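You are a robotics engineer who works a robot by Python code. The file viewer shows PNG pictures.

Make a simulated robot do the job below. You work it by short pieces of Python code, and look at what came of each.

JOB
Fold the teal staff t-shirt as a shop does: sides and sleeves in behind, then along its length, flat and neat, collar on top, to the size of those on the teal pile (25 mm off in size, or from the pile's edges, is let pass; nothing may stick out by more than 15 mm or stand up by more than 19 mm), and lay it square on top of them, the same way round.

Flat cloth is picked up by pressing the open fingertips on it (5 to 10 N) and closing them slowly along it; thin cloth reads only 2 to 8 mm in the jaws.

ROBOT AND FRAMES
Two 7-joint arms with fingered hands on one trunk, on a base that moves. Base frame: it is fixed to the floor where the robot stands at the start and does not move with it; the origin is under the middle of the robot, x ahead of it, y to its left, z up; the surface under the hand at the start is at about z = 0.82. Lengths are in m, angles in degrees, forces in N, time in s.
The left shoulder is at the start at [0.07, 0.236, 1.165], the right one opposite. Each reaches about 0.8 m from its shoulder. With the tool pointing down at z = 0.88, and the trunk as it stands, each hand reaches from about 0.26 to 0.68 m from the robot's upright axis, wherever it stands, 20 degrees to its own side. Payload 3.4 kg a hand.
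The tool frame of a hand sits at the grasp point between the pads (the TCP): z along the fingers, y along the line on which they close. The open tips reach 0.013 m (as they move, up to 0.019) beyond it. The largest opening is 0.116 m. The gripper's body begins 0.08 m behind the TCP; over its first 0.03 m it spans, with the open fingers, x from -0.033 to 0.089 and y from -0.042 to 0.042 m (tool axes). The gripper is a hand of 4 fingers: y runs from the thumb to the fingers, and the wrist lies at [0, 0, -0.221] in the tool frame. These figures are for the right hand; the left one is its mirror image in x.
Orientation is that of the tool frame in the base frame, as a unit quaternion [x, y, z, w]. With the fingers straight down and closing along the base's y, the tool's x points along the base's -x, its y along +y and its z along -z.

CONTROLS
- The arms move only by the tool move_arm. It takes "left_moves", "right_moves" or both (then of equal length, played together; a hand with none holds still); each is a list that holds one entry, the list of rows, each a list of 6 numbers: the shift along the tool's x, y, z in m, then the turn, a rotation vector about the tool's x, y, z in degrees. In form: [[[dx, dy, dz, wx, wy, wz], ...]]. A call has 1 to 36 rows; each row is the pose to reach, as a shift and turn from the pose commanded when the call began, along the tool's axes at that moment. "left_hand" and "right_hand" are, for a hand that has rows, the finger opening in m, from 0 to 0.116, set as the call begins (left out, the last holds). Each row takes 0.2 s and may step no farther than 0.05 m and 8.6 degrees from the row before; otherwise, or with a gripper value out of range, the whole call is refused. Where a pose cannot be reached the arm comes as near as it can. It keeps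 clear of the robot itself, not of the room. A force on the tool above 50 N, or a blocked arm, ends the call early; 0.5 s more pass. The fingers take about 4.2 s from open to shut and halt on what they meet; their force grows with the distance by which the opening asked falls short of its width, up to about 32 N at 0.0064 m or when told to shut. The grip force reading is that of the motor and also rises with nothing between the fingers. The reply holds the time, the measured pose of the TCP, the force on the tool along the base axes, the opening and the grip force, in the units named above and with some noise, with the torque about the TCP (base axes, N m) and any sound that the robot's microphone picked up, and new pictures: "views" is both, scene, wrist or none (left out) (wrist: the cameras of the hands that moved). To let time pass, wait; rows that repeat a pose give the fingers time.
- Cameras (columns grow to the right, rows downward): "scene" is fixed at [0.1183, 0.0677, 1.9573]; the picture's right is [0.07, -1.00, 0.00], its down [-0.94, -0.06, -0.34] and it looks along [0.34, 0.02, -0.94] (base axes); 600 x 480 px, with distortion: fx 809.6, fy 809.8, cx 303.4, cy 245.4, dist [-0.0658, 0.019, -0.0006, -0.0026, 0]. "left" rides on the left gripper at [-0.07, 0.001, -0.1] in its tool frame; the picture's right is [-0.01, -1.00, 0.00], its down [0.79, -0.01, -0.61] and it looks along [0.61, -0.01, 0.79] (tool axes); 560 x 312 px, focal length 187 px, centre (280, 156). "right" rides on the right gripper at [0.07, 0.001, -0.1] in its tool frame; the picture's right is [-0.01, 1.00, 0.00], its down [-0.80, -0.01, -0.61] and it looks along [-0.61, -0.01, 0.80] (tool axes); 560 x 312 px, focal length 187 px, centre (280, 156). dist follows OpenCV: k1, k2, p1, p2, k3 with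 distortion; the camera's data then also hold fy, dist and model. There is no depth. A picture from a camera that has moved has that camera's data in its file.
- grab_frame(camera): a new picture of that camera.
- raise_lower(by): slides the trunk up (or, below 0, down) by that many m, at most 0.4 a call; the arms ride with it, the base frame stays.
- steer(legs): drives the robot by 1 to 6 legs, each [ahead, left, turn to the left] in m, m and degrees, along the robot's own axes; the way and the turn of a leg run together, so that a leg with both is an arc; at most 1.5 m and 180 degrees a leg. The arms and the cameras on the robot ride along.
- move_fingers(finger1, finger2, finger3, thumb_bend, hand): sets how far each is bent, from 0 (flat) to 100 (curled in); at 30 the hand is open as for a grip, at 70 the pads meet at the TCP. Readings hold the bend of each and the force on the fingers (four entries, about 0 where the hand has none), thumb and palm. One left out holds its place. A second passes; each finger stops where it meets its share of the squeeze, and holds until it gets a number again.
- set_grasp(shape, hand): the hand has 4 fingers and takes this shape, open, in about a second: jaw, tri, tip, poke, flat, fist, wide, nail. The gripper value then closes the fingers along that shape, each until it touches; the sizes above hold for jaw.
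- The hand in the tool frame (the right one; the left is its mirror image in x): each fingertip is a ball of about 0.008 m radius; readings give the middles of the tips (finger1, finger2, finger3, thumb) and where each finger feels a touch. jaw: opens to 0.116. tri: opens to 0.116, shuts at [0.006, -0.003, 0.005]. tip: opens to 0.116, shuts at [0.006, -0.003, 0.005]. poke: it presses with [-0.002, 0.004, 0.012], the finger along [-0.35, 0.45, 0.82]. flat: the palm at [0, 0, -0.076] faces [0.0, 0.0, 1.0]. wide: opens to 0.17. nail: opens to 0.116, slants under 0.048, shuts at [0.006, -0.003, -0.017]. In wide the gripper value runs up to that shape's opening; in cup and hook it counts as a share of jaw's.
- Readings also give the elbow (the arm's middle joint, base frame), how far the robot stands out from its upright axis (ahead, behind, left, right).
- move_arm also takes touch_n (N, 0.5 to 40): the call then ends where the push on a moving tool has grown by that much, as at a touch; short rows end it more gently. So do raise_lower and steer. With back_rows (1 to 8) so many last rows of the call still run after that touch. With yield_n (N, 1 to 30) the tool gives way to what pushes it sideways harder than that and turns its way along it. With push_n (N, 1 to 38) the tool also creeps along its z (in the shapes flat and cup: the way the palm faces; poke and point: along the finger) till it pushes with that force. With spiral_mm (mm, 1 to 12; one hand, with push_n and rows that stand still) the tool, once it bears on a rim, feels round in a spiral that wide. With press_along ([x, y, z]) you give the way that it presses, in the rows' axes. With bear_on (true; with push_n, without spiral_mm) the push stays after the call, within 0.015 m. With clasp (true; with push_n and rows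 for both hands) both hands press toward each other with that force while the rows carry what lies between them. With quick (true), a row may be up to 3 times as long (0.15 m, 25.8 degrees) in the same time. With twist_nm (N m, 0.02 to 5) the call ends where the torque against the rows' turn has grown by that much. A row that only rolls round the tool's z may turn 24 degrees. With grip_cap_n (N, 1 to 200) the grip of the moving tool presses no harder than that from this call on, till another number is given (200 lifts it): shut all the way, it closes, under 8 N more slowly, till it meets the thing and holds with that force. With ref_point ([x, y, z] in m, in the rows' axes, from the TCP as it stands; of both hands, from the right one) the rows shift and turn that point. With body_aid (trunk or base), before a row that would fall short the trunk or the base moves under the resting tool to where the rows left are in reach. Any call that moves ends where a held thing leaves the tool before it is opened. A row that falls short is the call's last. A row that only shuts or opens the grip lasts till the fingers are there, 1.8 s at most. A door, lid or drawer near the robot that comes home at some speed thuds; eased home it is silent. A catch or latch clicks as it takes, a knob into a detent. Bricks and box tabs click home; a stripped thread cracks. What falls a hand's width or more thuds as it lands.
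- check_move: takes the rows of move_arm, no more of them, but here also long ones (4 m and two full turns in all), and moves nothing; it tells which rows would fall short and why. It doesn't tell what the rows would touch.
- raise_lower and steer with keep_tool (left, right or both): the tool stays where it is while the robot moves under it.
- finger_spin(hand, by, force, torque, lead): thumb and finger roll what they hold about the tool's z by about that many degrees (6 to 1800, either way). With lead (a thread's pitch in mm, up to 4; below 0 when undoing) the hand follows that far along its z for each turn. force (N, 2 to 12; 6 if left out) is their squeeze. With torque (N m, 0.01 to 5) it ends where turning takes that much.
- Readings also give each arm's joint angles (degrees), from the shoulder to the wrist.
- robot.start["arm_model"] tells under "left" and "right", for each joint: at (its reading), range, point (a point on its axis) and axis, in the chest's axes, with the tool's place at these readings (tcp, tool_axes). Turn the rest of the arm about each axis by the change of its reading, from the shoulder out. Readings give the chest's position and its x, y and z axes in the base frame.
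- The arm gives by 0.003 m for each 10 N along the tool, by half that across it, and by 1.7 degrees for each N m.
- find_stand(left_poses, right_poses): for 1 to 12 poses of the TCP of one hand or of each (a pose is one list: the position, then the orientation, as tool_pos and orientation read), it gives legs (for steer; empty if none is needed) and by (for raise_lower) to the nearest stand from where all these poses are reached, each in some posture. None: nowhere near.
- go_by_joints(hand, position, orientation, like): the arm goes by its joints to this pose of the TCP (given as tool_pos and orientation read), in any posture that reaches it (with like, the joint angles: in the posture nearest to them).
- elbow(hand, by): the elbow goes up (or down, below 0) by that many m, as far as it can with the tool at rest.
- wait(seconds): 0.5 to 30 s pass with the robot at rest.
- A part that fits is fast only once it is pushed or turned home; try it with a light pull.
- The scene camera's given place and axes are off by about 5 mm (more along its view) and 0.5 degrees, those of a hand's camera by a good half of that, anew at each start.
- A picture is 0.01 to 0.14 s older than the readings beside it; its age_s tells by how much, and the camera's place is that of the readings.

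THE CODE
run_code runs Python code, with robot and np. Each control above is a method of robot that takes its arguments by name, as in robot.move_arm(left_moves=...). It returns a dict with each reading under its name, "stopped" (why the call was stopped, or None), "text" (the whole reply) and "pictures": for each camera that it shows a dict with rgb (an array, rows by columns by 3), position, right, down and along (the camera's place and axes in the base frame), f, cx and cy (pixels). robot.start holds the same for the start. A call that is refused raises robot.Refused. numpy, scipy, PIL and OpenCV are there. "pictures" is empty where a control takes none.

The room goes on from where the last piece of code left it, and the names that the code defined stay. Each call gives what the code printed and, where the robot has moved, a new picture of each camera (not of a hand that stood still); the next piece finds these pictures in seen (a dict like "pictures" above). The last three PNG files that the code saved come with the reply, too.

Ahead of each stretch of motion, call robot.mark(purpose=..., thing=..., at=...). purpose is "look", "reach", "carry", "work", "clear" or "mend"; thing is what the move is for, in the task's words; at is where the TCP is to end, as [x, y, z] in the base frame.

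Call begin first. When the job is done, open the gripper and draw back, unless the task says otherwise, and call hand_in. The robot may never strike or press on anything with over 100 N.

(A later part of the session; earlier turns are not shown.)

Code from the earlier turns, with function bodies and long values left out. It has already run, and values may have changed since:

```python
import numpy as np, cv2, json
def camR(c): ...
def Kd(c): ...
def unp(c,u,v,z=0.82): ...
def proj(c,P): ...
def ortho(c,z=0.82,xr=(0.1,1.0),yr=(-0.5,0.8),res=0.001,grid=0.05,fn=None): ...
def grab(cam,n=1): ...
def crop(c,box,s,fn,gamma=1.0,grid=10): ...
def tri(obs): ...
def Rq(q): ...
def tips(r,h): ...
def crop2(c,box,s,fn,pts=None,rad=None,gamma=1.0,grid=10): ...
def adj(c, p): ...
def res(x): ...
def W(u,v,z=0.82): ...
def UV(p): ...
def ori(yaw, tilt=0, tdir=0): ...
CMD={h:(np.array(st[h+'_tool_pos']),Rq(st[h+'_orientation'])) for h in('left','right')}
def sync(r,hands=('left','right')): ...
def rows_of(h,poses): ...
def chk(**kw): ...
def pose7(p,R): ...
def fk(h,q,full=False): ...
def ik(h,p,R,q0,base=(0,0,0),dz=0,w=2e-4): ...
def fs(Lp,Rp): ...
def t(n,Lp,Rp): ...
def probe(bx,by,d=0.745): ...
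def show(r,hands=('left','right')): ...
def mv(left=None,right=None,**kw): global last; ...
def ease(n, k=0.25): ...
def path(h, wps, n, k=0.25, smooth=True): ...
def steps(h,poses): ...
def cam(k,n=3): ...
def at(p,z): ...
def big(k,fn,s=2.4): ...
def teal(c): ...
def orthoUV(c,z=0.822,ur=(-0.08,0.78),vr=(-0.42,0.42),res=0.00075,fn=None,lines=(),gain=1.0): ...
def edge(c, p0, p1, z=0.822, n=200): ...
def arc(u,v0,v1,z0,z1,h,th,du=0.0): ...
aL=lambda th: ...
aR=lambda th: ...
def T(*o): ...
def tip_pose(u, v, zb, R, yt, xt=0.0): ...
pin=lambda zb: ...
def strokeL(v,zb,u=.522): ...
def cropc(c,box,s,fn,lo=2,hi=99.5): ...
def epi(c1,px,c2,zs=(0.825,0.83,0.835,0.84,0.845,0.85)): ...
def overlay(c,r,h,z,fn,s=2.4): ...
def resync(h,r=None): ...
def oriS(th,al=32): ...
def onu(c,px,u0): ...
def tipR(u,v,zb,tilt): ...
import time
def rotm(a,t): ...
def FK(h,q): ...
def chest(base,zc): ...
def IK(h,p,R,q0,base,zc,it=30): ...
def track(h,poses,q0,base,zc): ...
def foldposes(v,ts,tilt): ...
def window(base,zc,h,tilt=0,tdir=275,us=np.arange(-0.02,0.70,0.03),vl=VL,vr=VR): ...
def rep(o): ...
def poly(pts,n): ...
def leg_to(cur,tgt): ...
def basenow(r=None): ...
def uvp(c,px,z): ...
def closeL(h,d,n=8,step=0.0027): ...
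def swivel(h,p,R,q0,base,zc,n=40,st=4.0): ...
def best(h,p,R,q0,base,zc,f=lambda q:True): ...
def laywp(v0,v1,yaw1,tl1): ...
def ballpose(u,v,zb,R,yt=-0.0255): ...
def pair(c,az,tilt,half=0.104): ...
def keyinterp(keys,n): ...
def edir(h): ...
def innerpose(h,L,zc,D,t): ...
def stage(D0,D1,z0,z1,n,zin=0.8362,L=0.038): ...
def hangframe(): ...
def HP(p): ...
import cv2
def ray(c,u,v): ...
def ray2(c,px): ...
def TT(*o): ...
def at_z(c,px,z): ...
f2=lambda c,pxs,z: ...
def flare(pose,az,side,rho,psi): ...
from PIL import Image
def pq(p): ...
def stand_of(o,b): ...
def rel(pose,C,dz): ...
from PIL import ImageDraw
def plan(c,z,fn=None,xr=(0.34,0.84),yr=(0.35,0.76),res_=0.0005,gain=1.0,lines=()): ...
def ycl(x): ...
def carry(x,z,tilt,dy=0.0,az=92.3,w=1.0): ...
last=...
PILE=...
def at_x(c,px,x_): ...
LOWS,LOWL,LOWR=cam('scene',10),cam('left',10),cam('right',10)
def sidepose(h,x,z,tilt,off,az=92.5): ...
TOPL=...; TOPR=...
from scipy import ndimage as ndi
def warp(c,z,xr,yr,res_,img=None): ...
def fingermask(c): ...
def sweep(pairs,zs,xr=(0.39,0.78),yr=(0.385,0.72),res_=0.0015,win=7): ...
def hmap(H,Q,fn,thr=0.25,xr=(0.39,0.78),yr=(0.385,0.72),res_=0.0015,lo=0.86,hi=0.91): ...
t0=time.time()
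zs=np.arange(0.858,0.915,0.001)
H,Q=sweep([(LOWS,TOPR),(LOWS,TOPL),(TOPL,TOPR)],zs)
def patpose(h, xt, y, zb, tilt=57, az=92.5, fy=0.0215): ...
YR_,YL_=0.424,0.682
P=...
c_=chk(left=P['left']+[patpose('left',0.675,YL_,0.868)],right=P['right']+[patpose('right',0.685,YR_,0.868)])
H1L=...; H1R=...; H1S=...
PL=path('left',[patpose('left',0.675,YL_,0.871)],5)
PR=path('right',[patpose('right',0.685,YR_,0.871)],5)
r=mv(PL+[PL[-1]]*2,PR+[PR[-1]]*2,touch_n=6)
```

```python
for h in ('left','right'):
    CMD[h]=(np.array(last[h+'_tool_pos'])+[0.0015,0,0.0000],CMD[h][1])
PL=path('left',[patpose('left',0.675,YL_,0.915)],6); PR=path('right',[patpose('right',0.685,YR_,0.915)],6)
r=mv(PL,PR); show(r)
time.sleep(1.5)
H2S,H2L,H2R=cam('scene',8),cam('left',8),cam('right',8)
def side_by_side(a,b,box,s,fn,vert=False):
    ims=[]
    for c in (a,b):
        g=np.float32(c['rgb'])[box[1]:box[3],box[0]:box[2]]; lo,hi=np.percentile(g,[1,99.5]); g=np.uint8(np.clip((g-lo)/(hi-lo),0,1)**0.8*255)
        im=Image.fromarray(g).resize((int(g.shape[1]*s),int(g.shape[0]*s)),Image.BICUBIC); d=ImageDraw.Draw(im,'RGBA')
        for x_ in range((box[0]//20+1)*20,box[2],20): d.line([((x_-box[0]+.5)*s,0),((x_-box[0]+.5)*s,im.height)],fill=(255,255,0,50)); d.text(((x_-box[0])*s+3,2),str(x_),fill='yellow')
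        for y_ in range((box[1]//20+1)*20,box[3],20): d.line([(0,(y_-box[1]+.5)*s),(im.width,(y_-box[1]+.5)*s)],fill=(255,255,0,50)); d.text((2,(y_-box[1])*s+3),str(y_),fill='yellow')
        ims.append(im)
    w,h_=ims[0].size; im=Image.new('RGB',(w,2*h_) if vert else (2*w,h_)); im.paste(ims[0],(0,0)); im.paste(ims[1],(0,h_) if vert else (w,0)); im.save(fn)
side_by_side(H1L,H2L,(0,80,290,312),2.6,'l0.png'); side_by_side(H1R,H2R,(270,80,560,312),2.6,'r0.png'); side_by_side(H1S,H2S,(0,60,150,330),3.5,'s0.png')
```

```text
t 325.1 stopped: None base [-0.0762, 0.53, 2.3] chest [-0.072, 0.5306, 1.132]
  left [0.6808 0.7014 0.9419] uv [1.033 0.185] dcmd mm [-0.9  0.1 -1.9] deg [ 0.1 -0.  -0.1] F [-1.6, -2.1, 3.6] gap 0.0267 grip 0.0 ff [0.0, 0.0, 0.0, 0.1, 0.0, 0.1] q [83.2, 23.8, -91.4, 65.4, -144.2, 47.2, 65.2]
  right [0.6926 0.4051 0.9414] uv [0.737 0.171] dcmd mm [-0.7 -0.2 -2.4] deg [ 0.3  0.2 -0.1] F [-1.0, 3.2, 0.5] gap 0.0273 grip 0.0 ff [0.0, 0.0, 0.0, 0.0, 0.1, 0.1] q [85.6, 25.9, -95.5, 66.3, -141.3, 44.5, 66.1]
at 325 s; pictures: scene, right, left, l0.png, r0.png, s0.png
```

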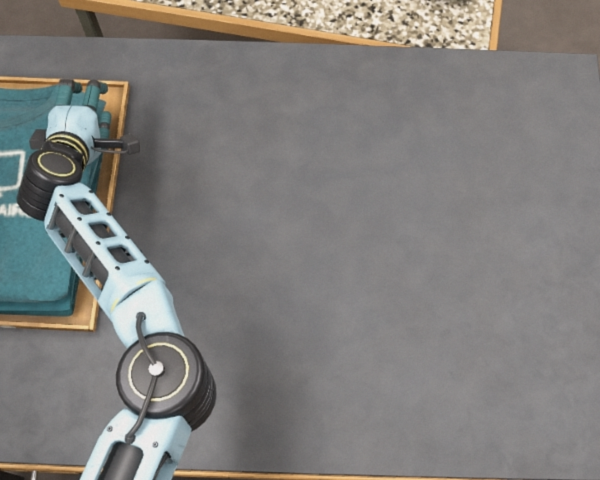

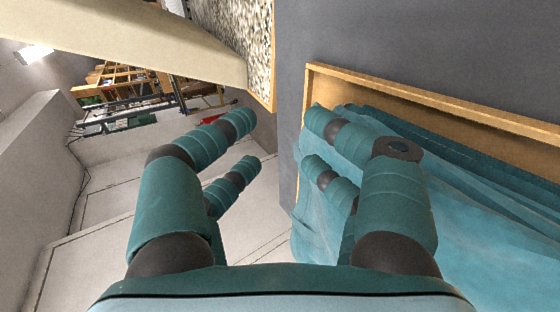

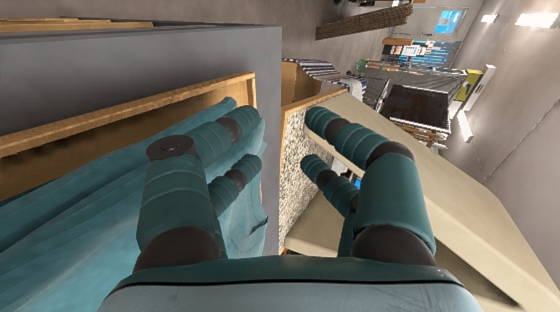

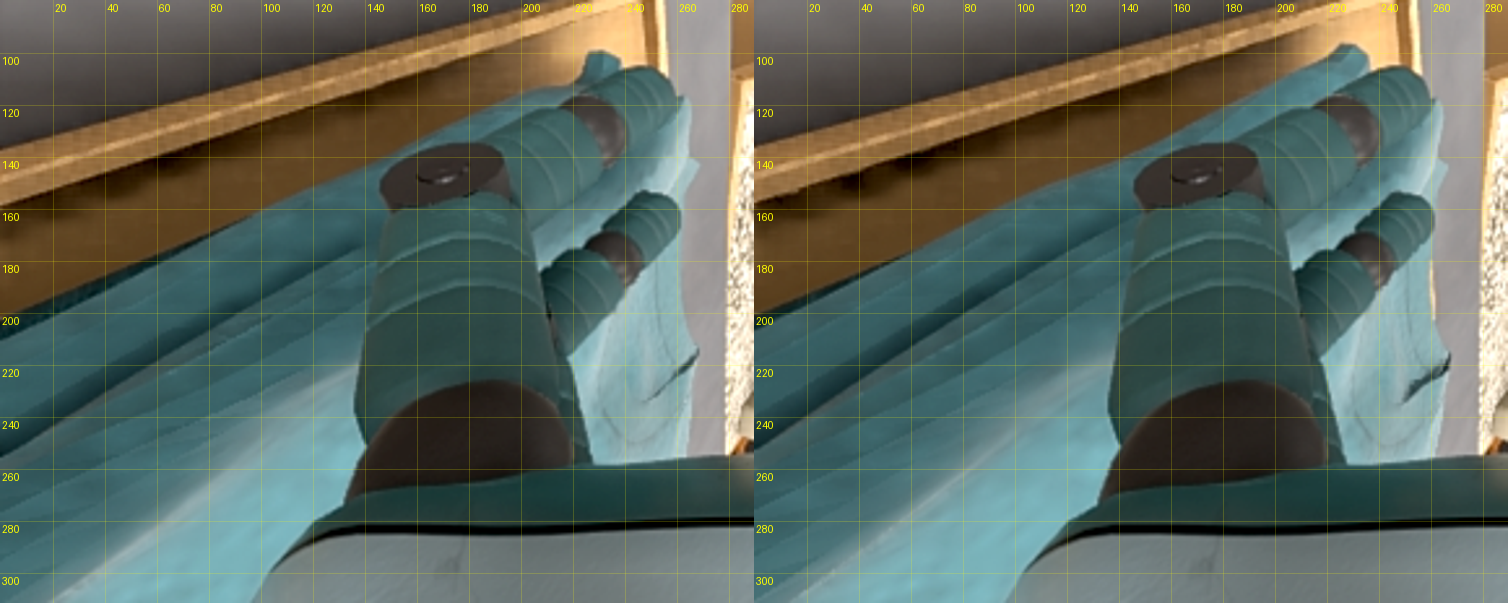

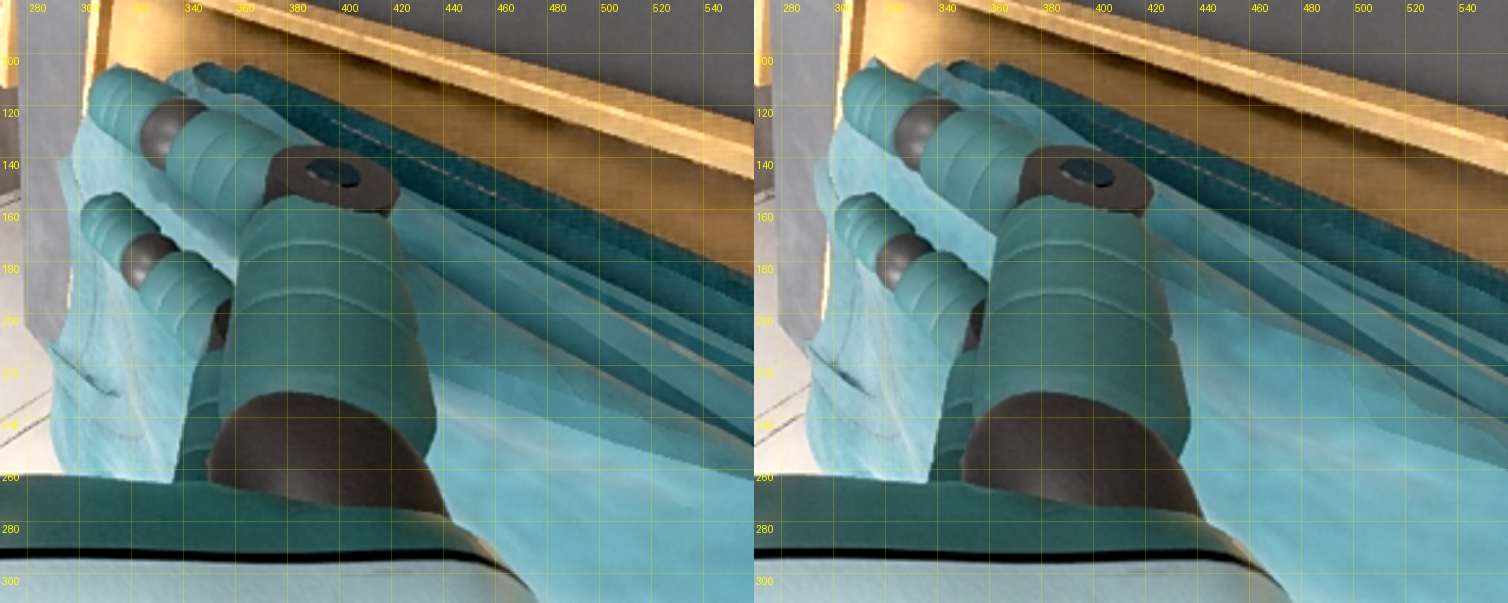

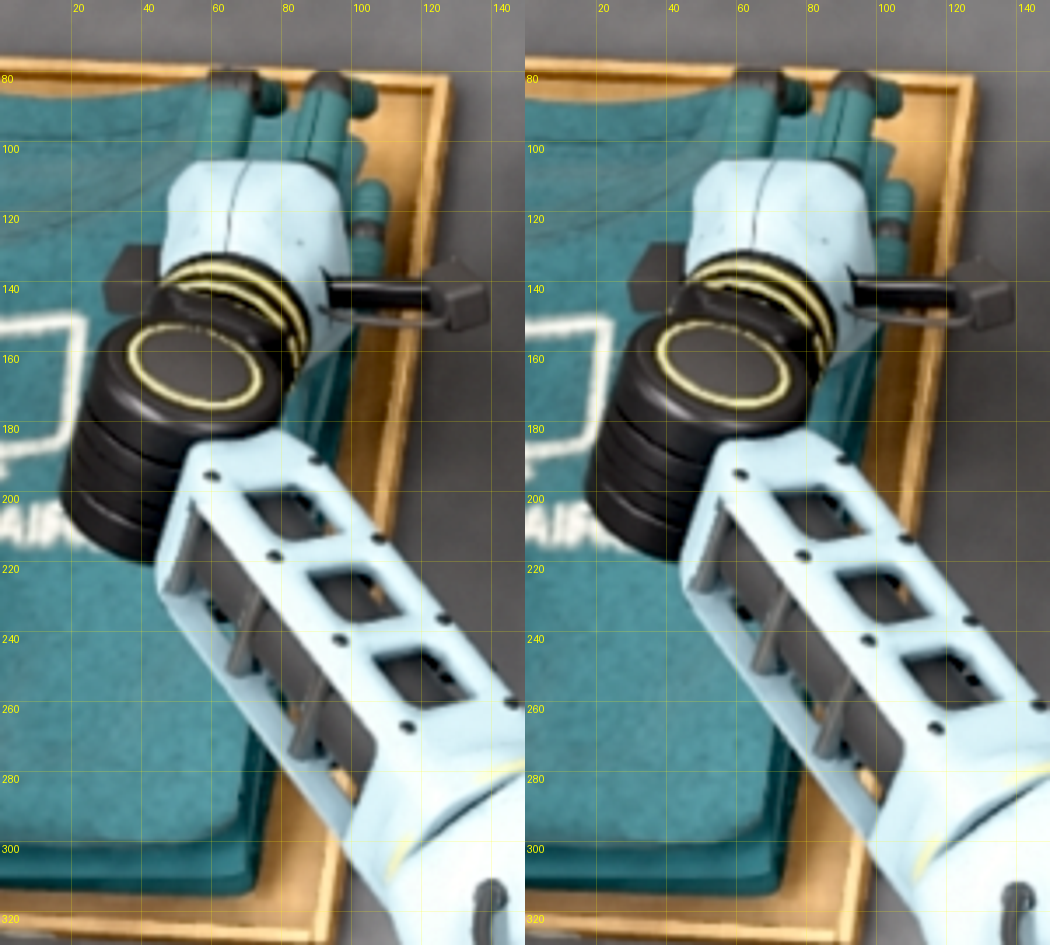

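```python
pileL=lambda x:0.678+(x-0.416)*0.06; pileR=lambda x:0.408+(x-0.42)*0.04
print('tab',TT((TOPL,(320,48.5)),(H1L,(230,99.5))))
for z in (0.862,0.870):
    o=[at_z(H2L,px,z) for px in ((0,200),(50,177),(100,153),(140,140),(180,121),(205,108),(222,99),(228,97),(236,103))]
    print(z,'hem L',[(round(float(p[0]),3),round(float(p[1]-pileL(p[0]))*1000)) for p in o])
for z in (0.878,0.886):
    o=[at_z(H2L,px,z) for px in ((0,250),(50,220),(100,195),(140,175),(262,118))]
    print(z,'top L',[(round(float(p[0]),3),round(float(p[1]-pileL(p[0]))*1000)) for p in o])
for z in (0.866,0.874):
    o=[at_z(H2R,px,z) for px in ((339,105),(358,113),(378,124),(400,140),(440,165),(500,197),(560,228))]
    print(z,'hem R',[(round(float(p[0]),3),round(float(p[1]-pileR(p[0]))*1000)) for p in o])
for z in (0.878,0.886):
    o=[at_z(H2R,px,z) for px in ((315,103),(425,175),(480,205),(560,248))]
    print(z,'top R',[(round(float(p[0]),3),round(float(p[1]-pileR(p[0]))*1000)) for p in o])
plan(H2L,0.868,'l0.png',xr=(0.5,0.8),yr=(0.6,0.76),res_=0.0003,lines=[PILE],gain=1.4); plan(H2R,0.868,'r0.png',xr=(0.5,0.8),yr=(0.35,0.51),res_=0.0003,lines=[PILE],gain=1.2)
```

```text
tab (array([0.71469879, 0.70890473, 0.86555504]), np.float64(0.0009568755332225077))
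0.862 hem L [(0.576, 11), (0.593, 11), (0.615, 13), (0.637, 10), (0.667, 11), (0.691, 12), (0.71, 14), (0.718, 13), (0.727, 4)]
0.87 hem L [(0.577, 15), (0.593, 15), (0.614, 16), (0.634, 14), (0.662, 15), (0.685, 16), (0.703, 18), (0.71, 17), (0.719, 9)]
0.878 top L [(0.568, -1), (0.584, 0), (0.603, -2), (0.624, -3), (0.748, -16)]
0.886 top L [(0.57, 4), (0.585, 5), (0.603, 4), (0.622, 3), (0.738, -10)]
0.866 hem R [(0.712, -20), (0.693, -20), (0.674, -18), (0.656, -14), (0.629, -10), (0.601, -8), (0.581, -7)]
0.874 hem R [(0.706, -24), (0.688, -24), (0.67, -22), (0.653, -18), (0.628, -14), (0.602, -13), (0.583, -12)]
0.878 top R [(0.73, -19), (0.631, -7), (0.605, -6), (0.579, -6)]
0.886 top R [(0.721, -23), (0.63, -12), (0.605, -12), (0.581, -12)]
at 325 s; pictures: l0.png, r0.png
```

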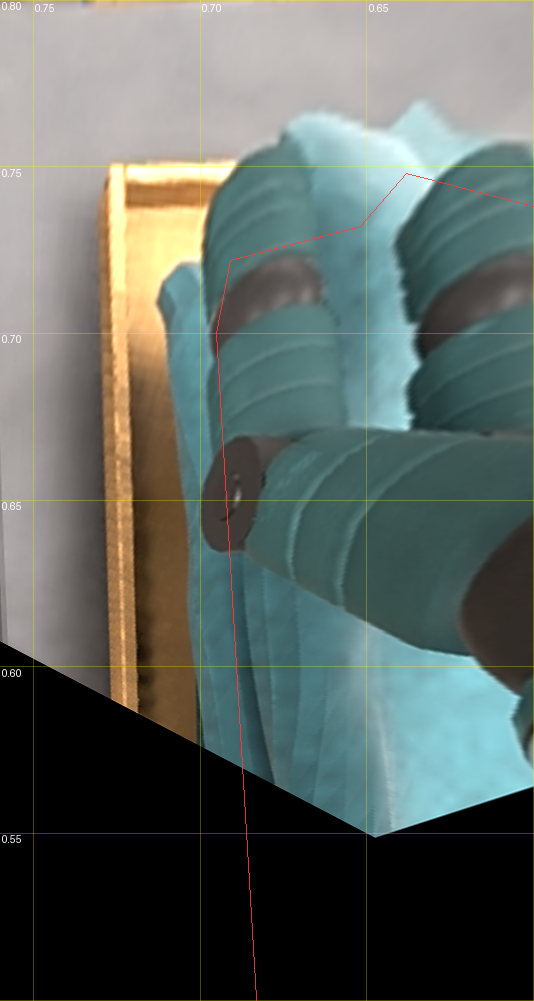

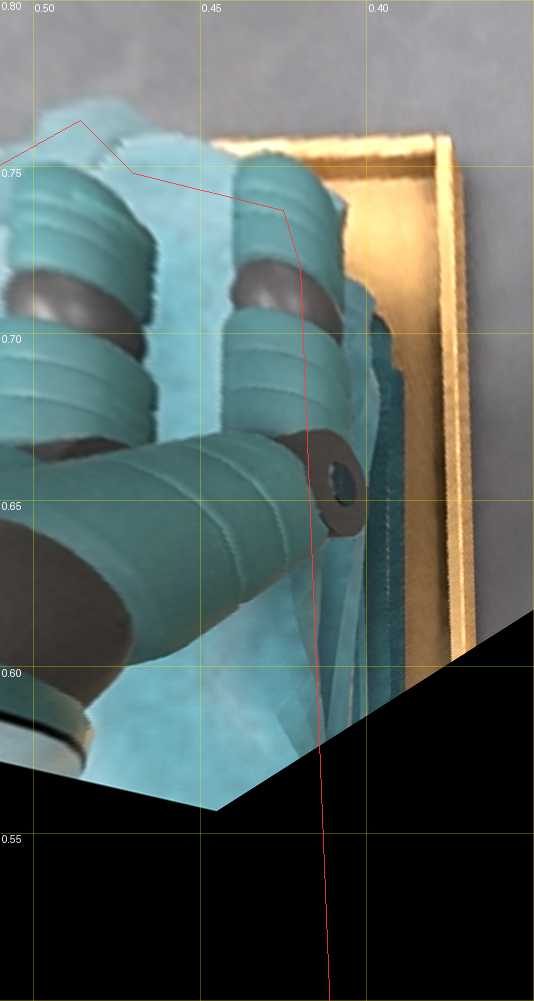

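```python
big('scene','s.png'); big('left','l.png'); big('right','r.png')
print(CMD)
```

```text
{'left': (array([0.68168046, 0.70130978, 0.94375461]), array([[ 4.36193874e-02, -5.44120659e-01,  8.37872339e-01],
       [-9.99048222e-01, -2.37568210e-02,  3.65822964e-02],
       [-5.55111512e-17, -8.38670568e-01, -5.44639035e-01]])), 'right': (array([0.693338  , 0.40534594, 0.94375461]), array([[ 4.36193874e-02, -5.44120659e-01,  8.37872339e-01],
       [-9.99048222e-01, -2.37568210e-02,  3.65822964e-02],
       [-5.55111512e-17, -8.38670568e-01, -5.44639035e-01]]))}
at 325 s; pictures: s.png, l.png, r.png
```

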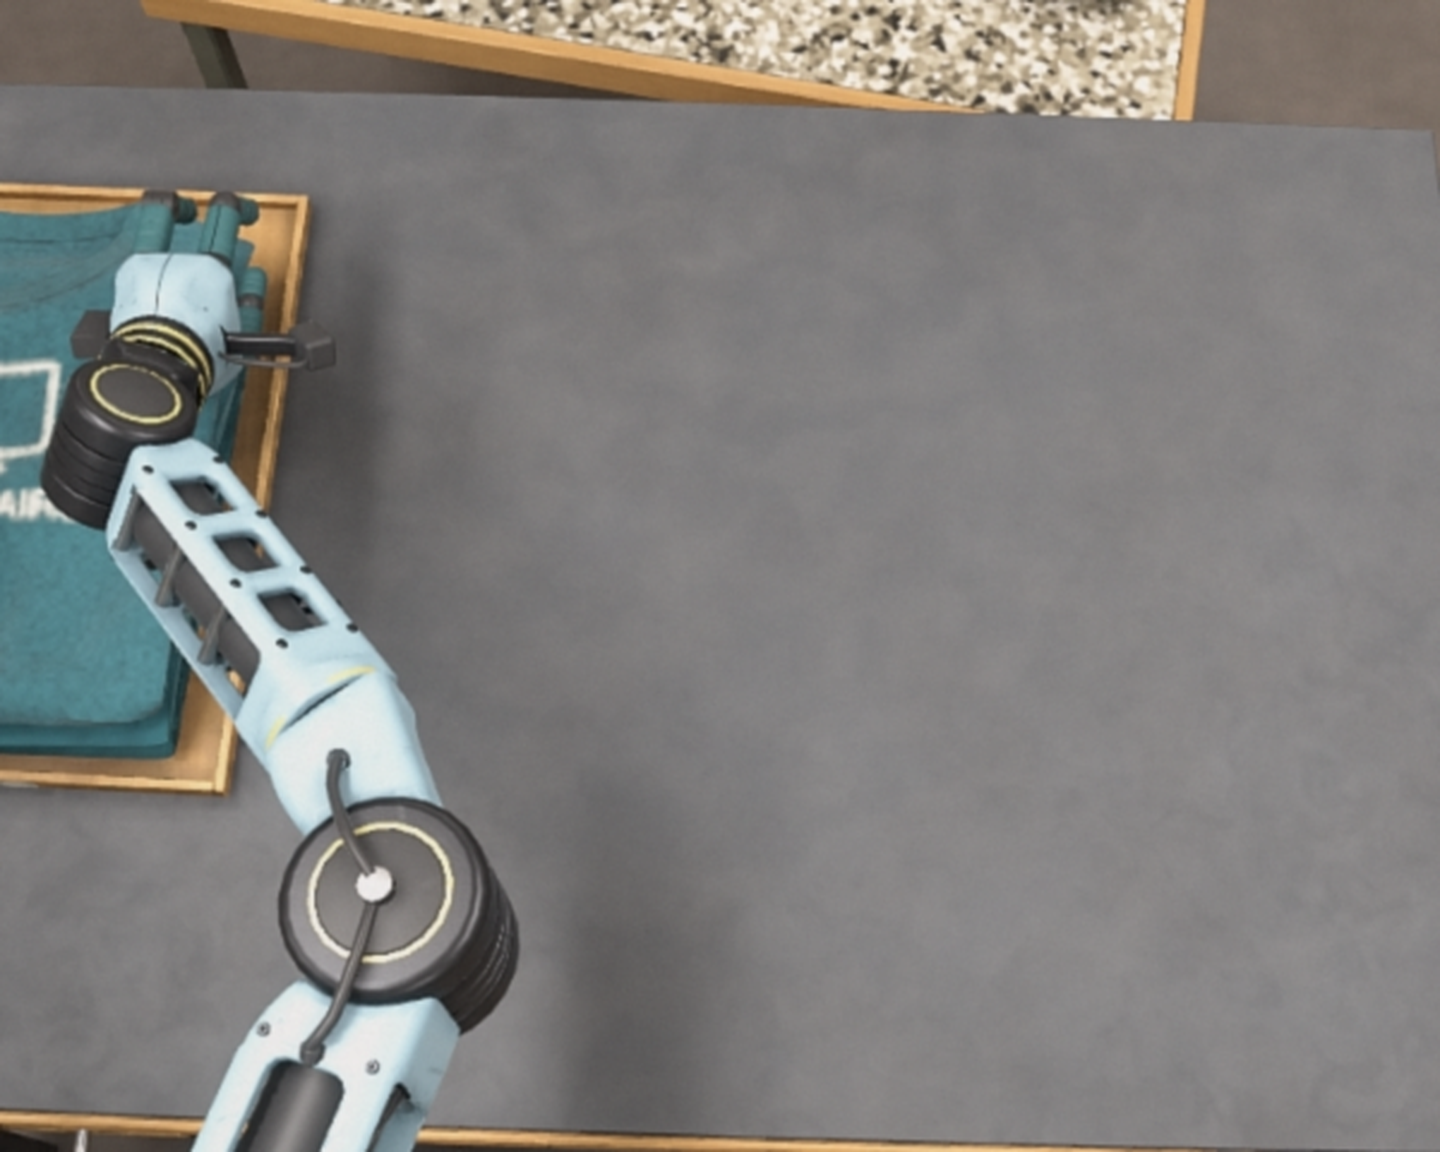

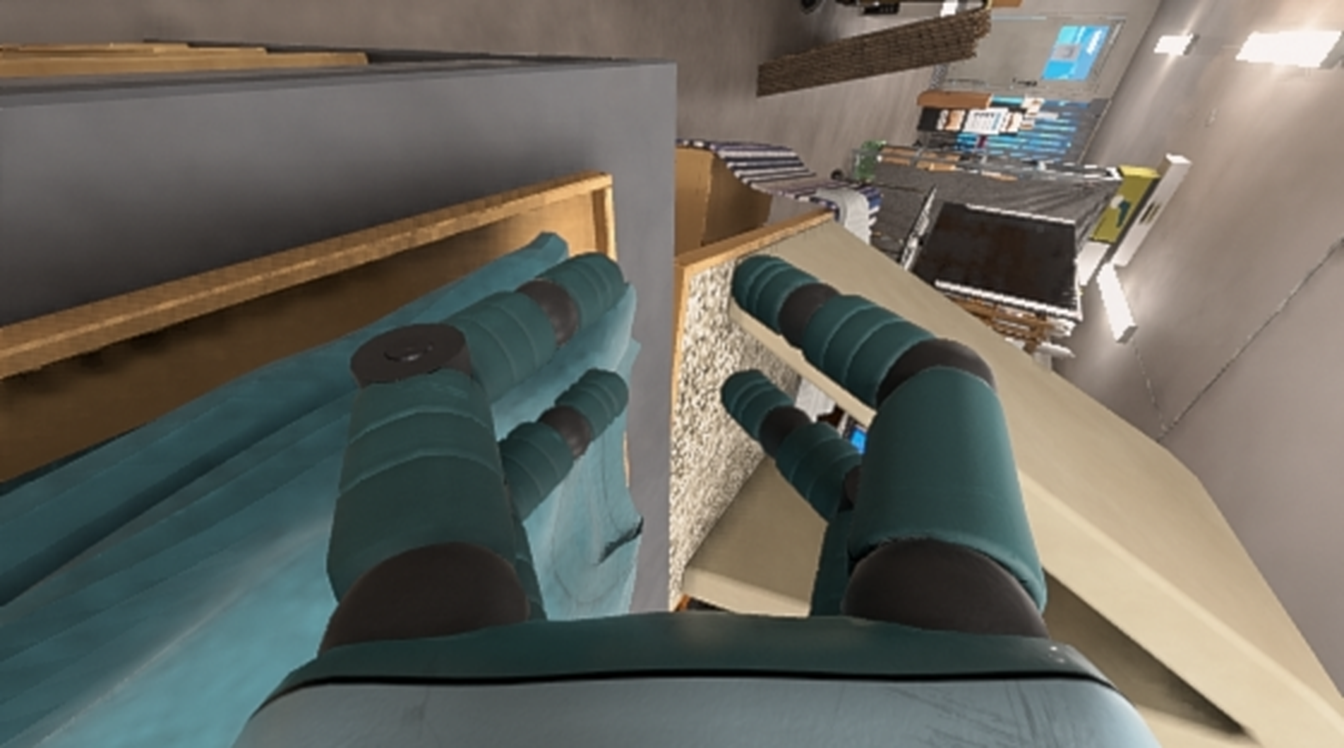

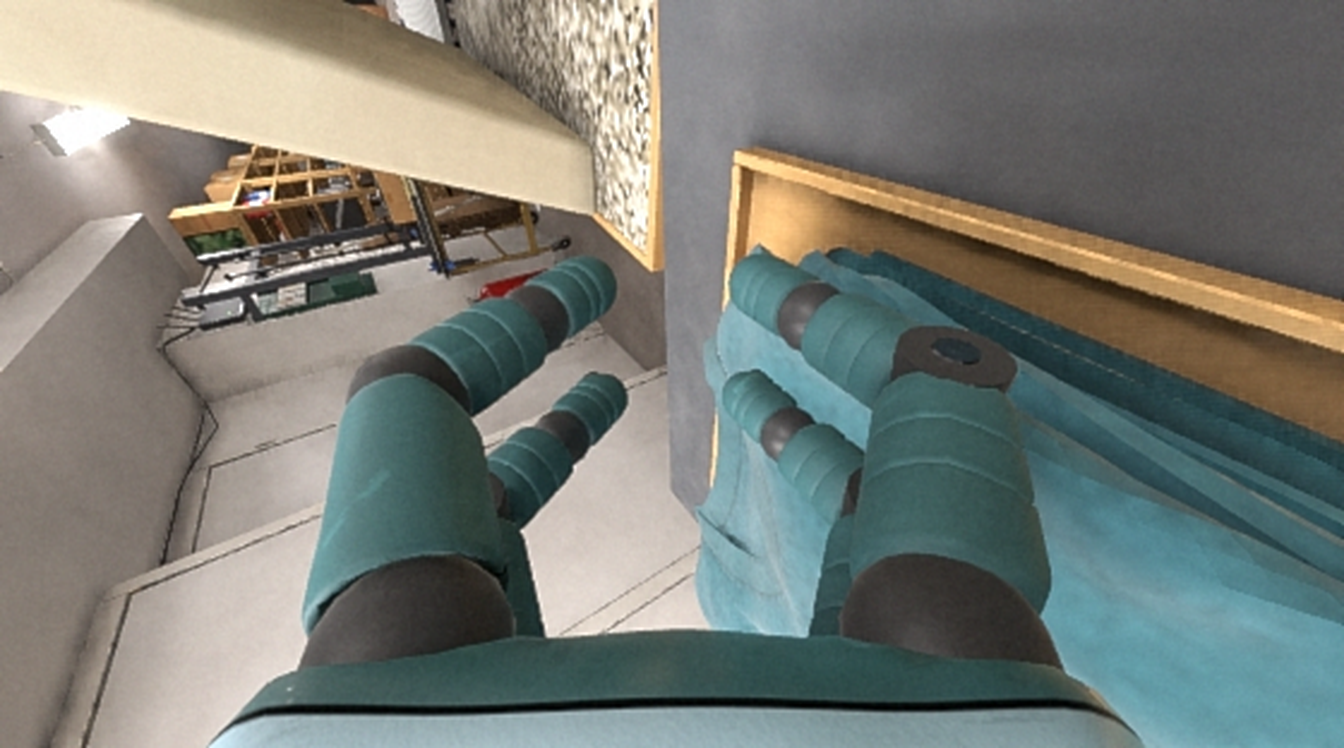

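```python
print(PILE)
a=plan(TOPL,0.875,None,lines=[PILE],gain=1.2); b=plan(TOPR,0.875,None,lines=[PILE],gain=1.2)
im=Image.new('RGB',(a.width+b.width,a.height)); im.paste(a,(0,0)); im.paste(b,(a.width,0)); im.save('p.png')
for n,c in (('TOPL',TOPL),('TOPR',TOPR),('H2L',H2L),('H2R',H2R),('LOWL',LOWL),('LOWR',LOWR)): print(n,np.round(c['position'],3))
A=Image.fromarray(TOPL['rgb']).resize((1400,780),Image.LANCZOS); A.save('a.png')
B=Image.fromarray(TOPR['rgb']).resize((1400,780),Image.LANCZOS); B.save('b.png')
```

```text
[(0.42, 0.408), (0.72, 0.42), (0.737, 0.425), (0.748, 0.47), (0.764, 0.486), (0.745, 0.52), (0.74, 0.56), (0.738, 0.6), (0.748, 0.638), (0.732, 0.652), (0.722, 0.691), (0.7, 0.695), (0.416, 0.678), (0.408, 0.674), (0.42, 0.408)]
TOPL [0.474 0.745 1.123]
TOPR [0.478 0.344 1.119]
H2L [0.595 0.767 0.997]
H2R [0.613 0.332 0.993]
LOWL [0.309 0.707 0.958]
LOWR [0.331 0.368 0.954]
at 325 s; pictures: p.png, a.png, b.png
```

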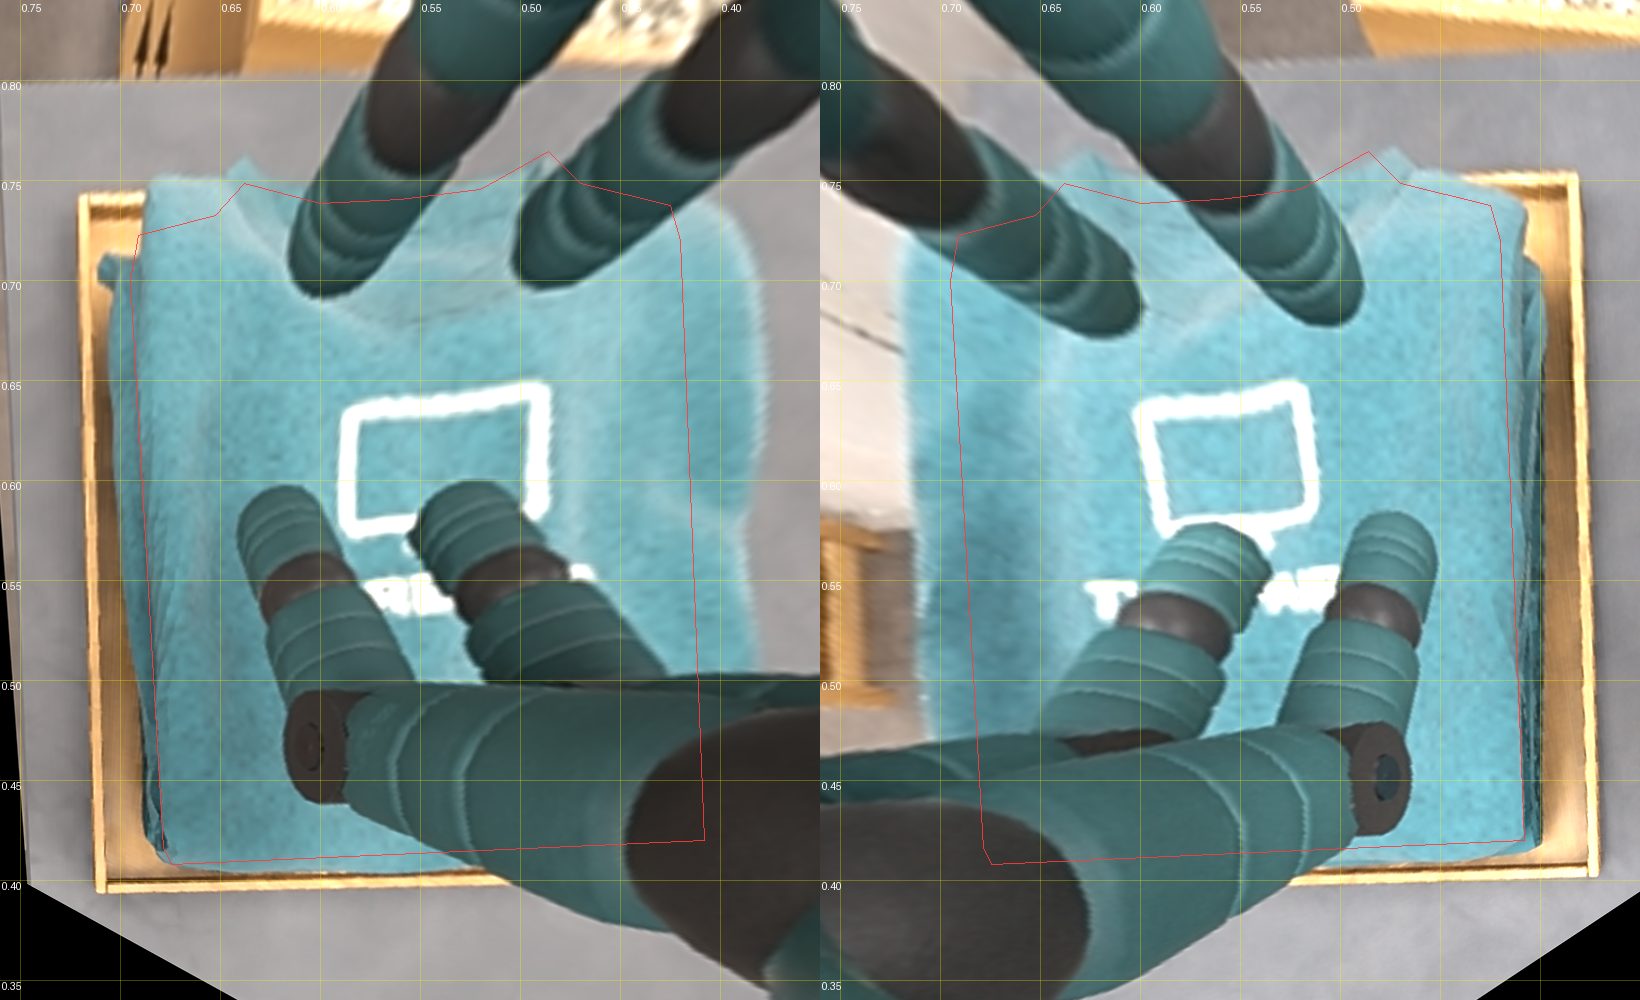

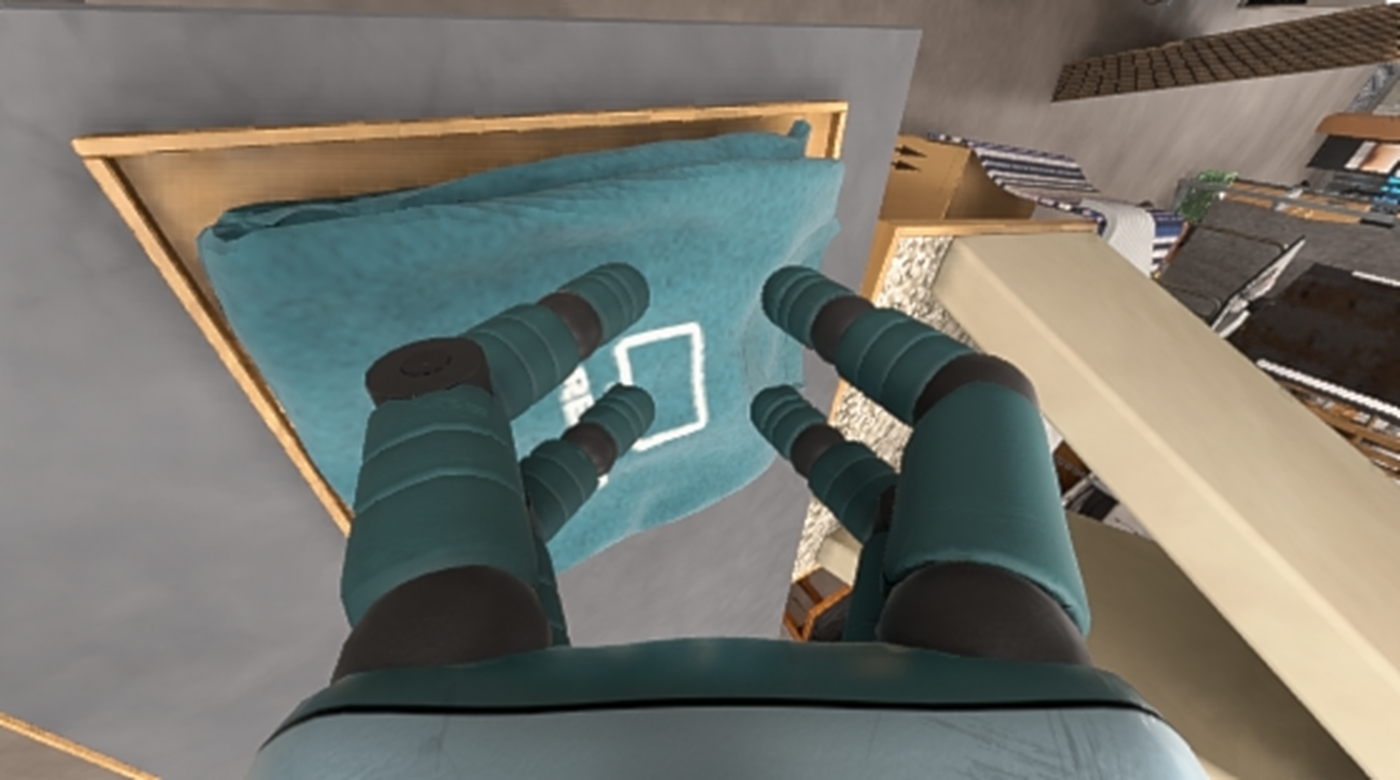

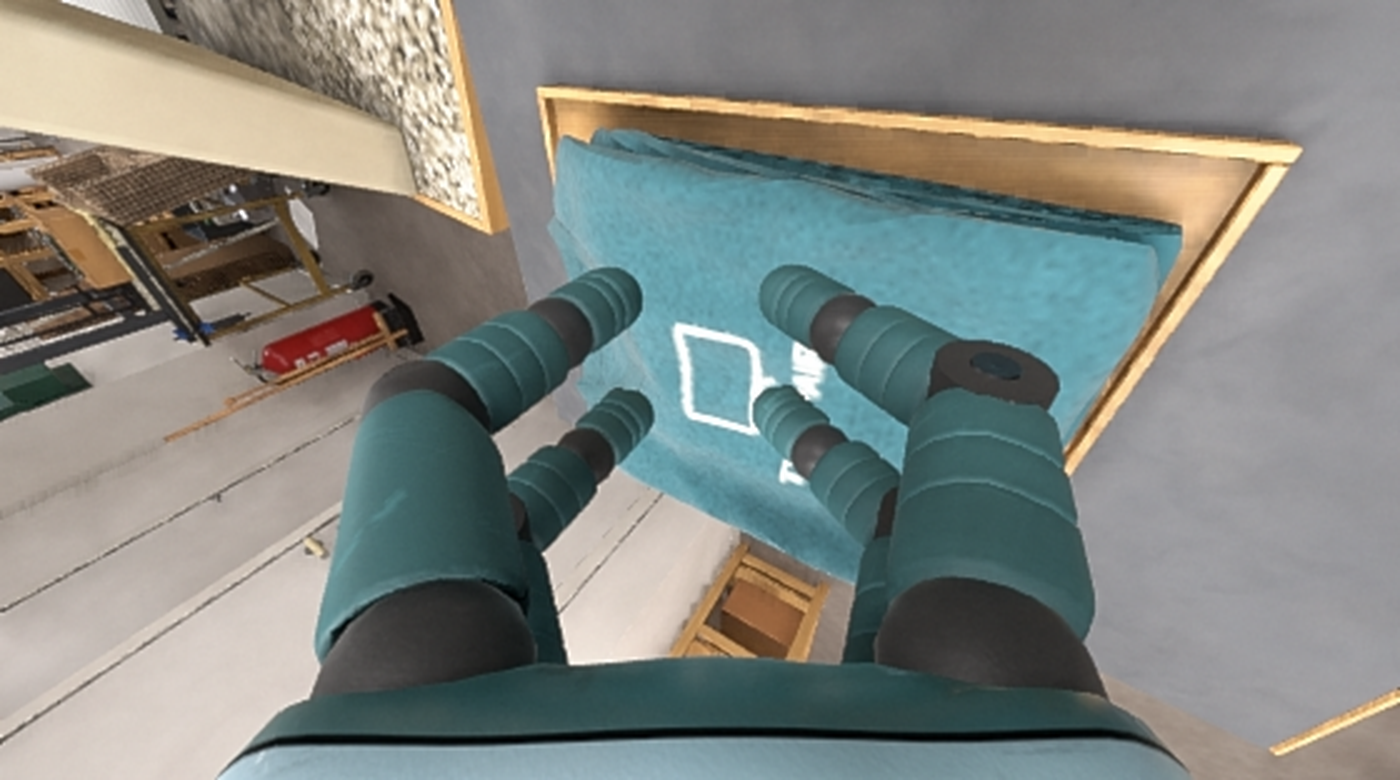

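```python
def up(c,s=2.8,gain=1.25):
    im=Image.fromarray(np.uint8(np.clip(np.float32(c['rgb'])*gain,0,255))); return im.resize((int(im.width*s),int(im.height*s)),Image.LANCZOS)
up(LOWL).save('a.png'); up(LOWR).save('b.png')
A=up(H1L,3.2).crop((0,200,900,1000)); B=up(H2L,3.2).crop((0,200,900,1000))
im=Image.new('RGB',(1800,800)); im.paste(A,(0,0)); im.paste(B,(900,0)); im.save('c.png')
```

```text
at 325 s; pictures: a.png, b.png, c.png
```

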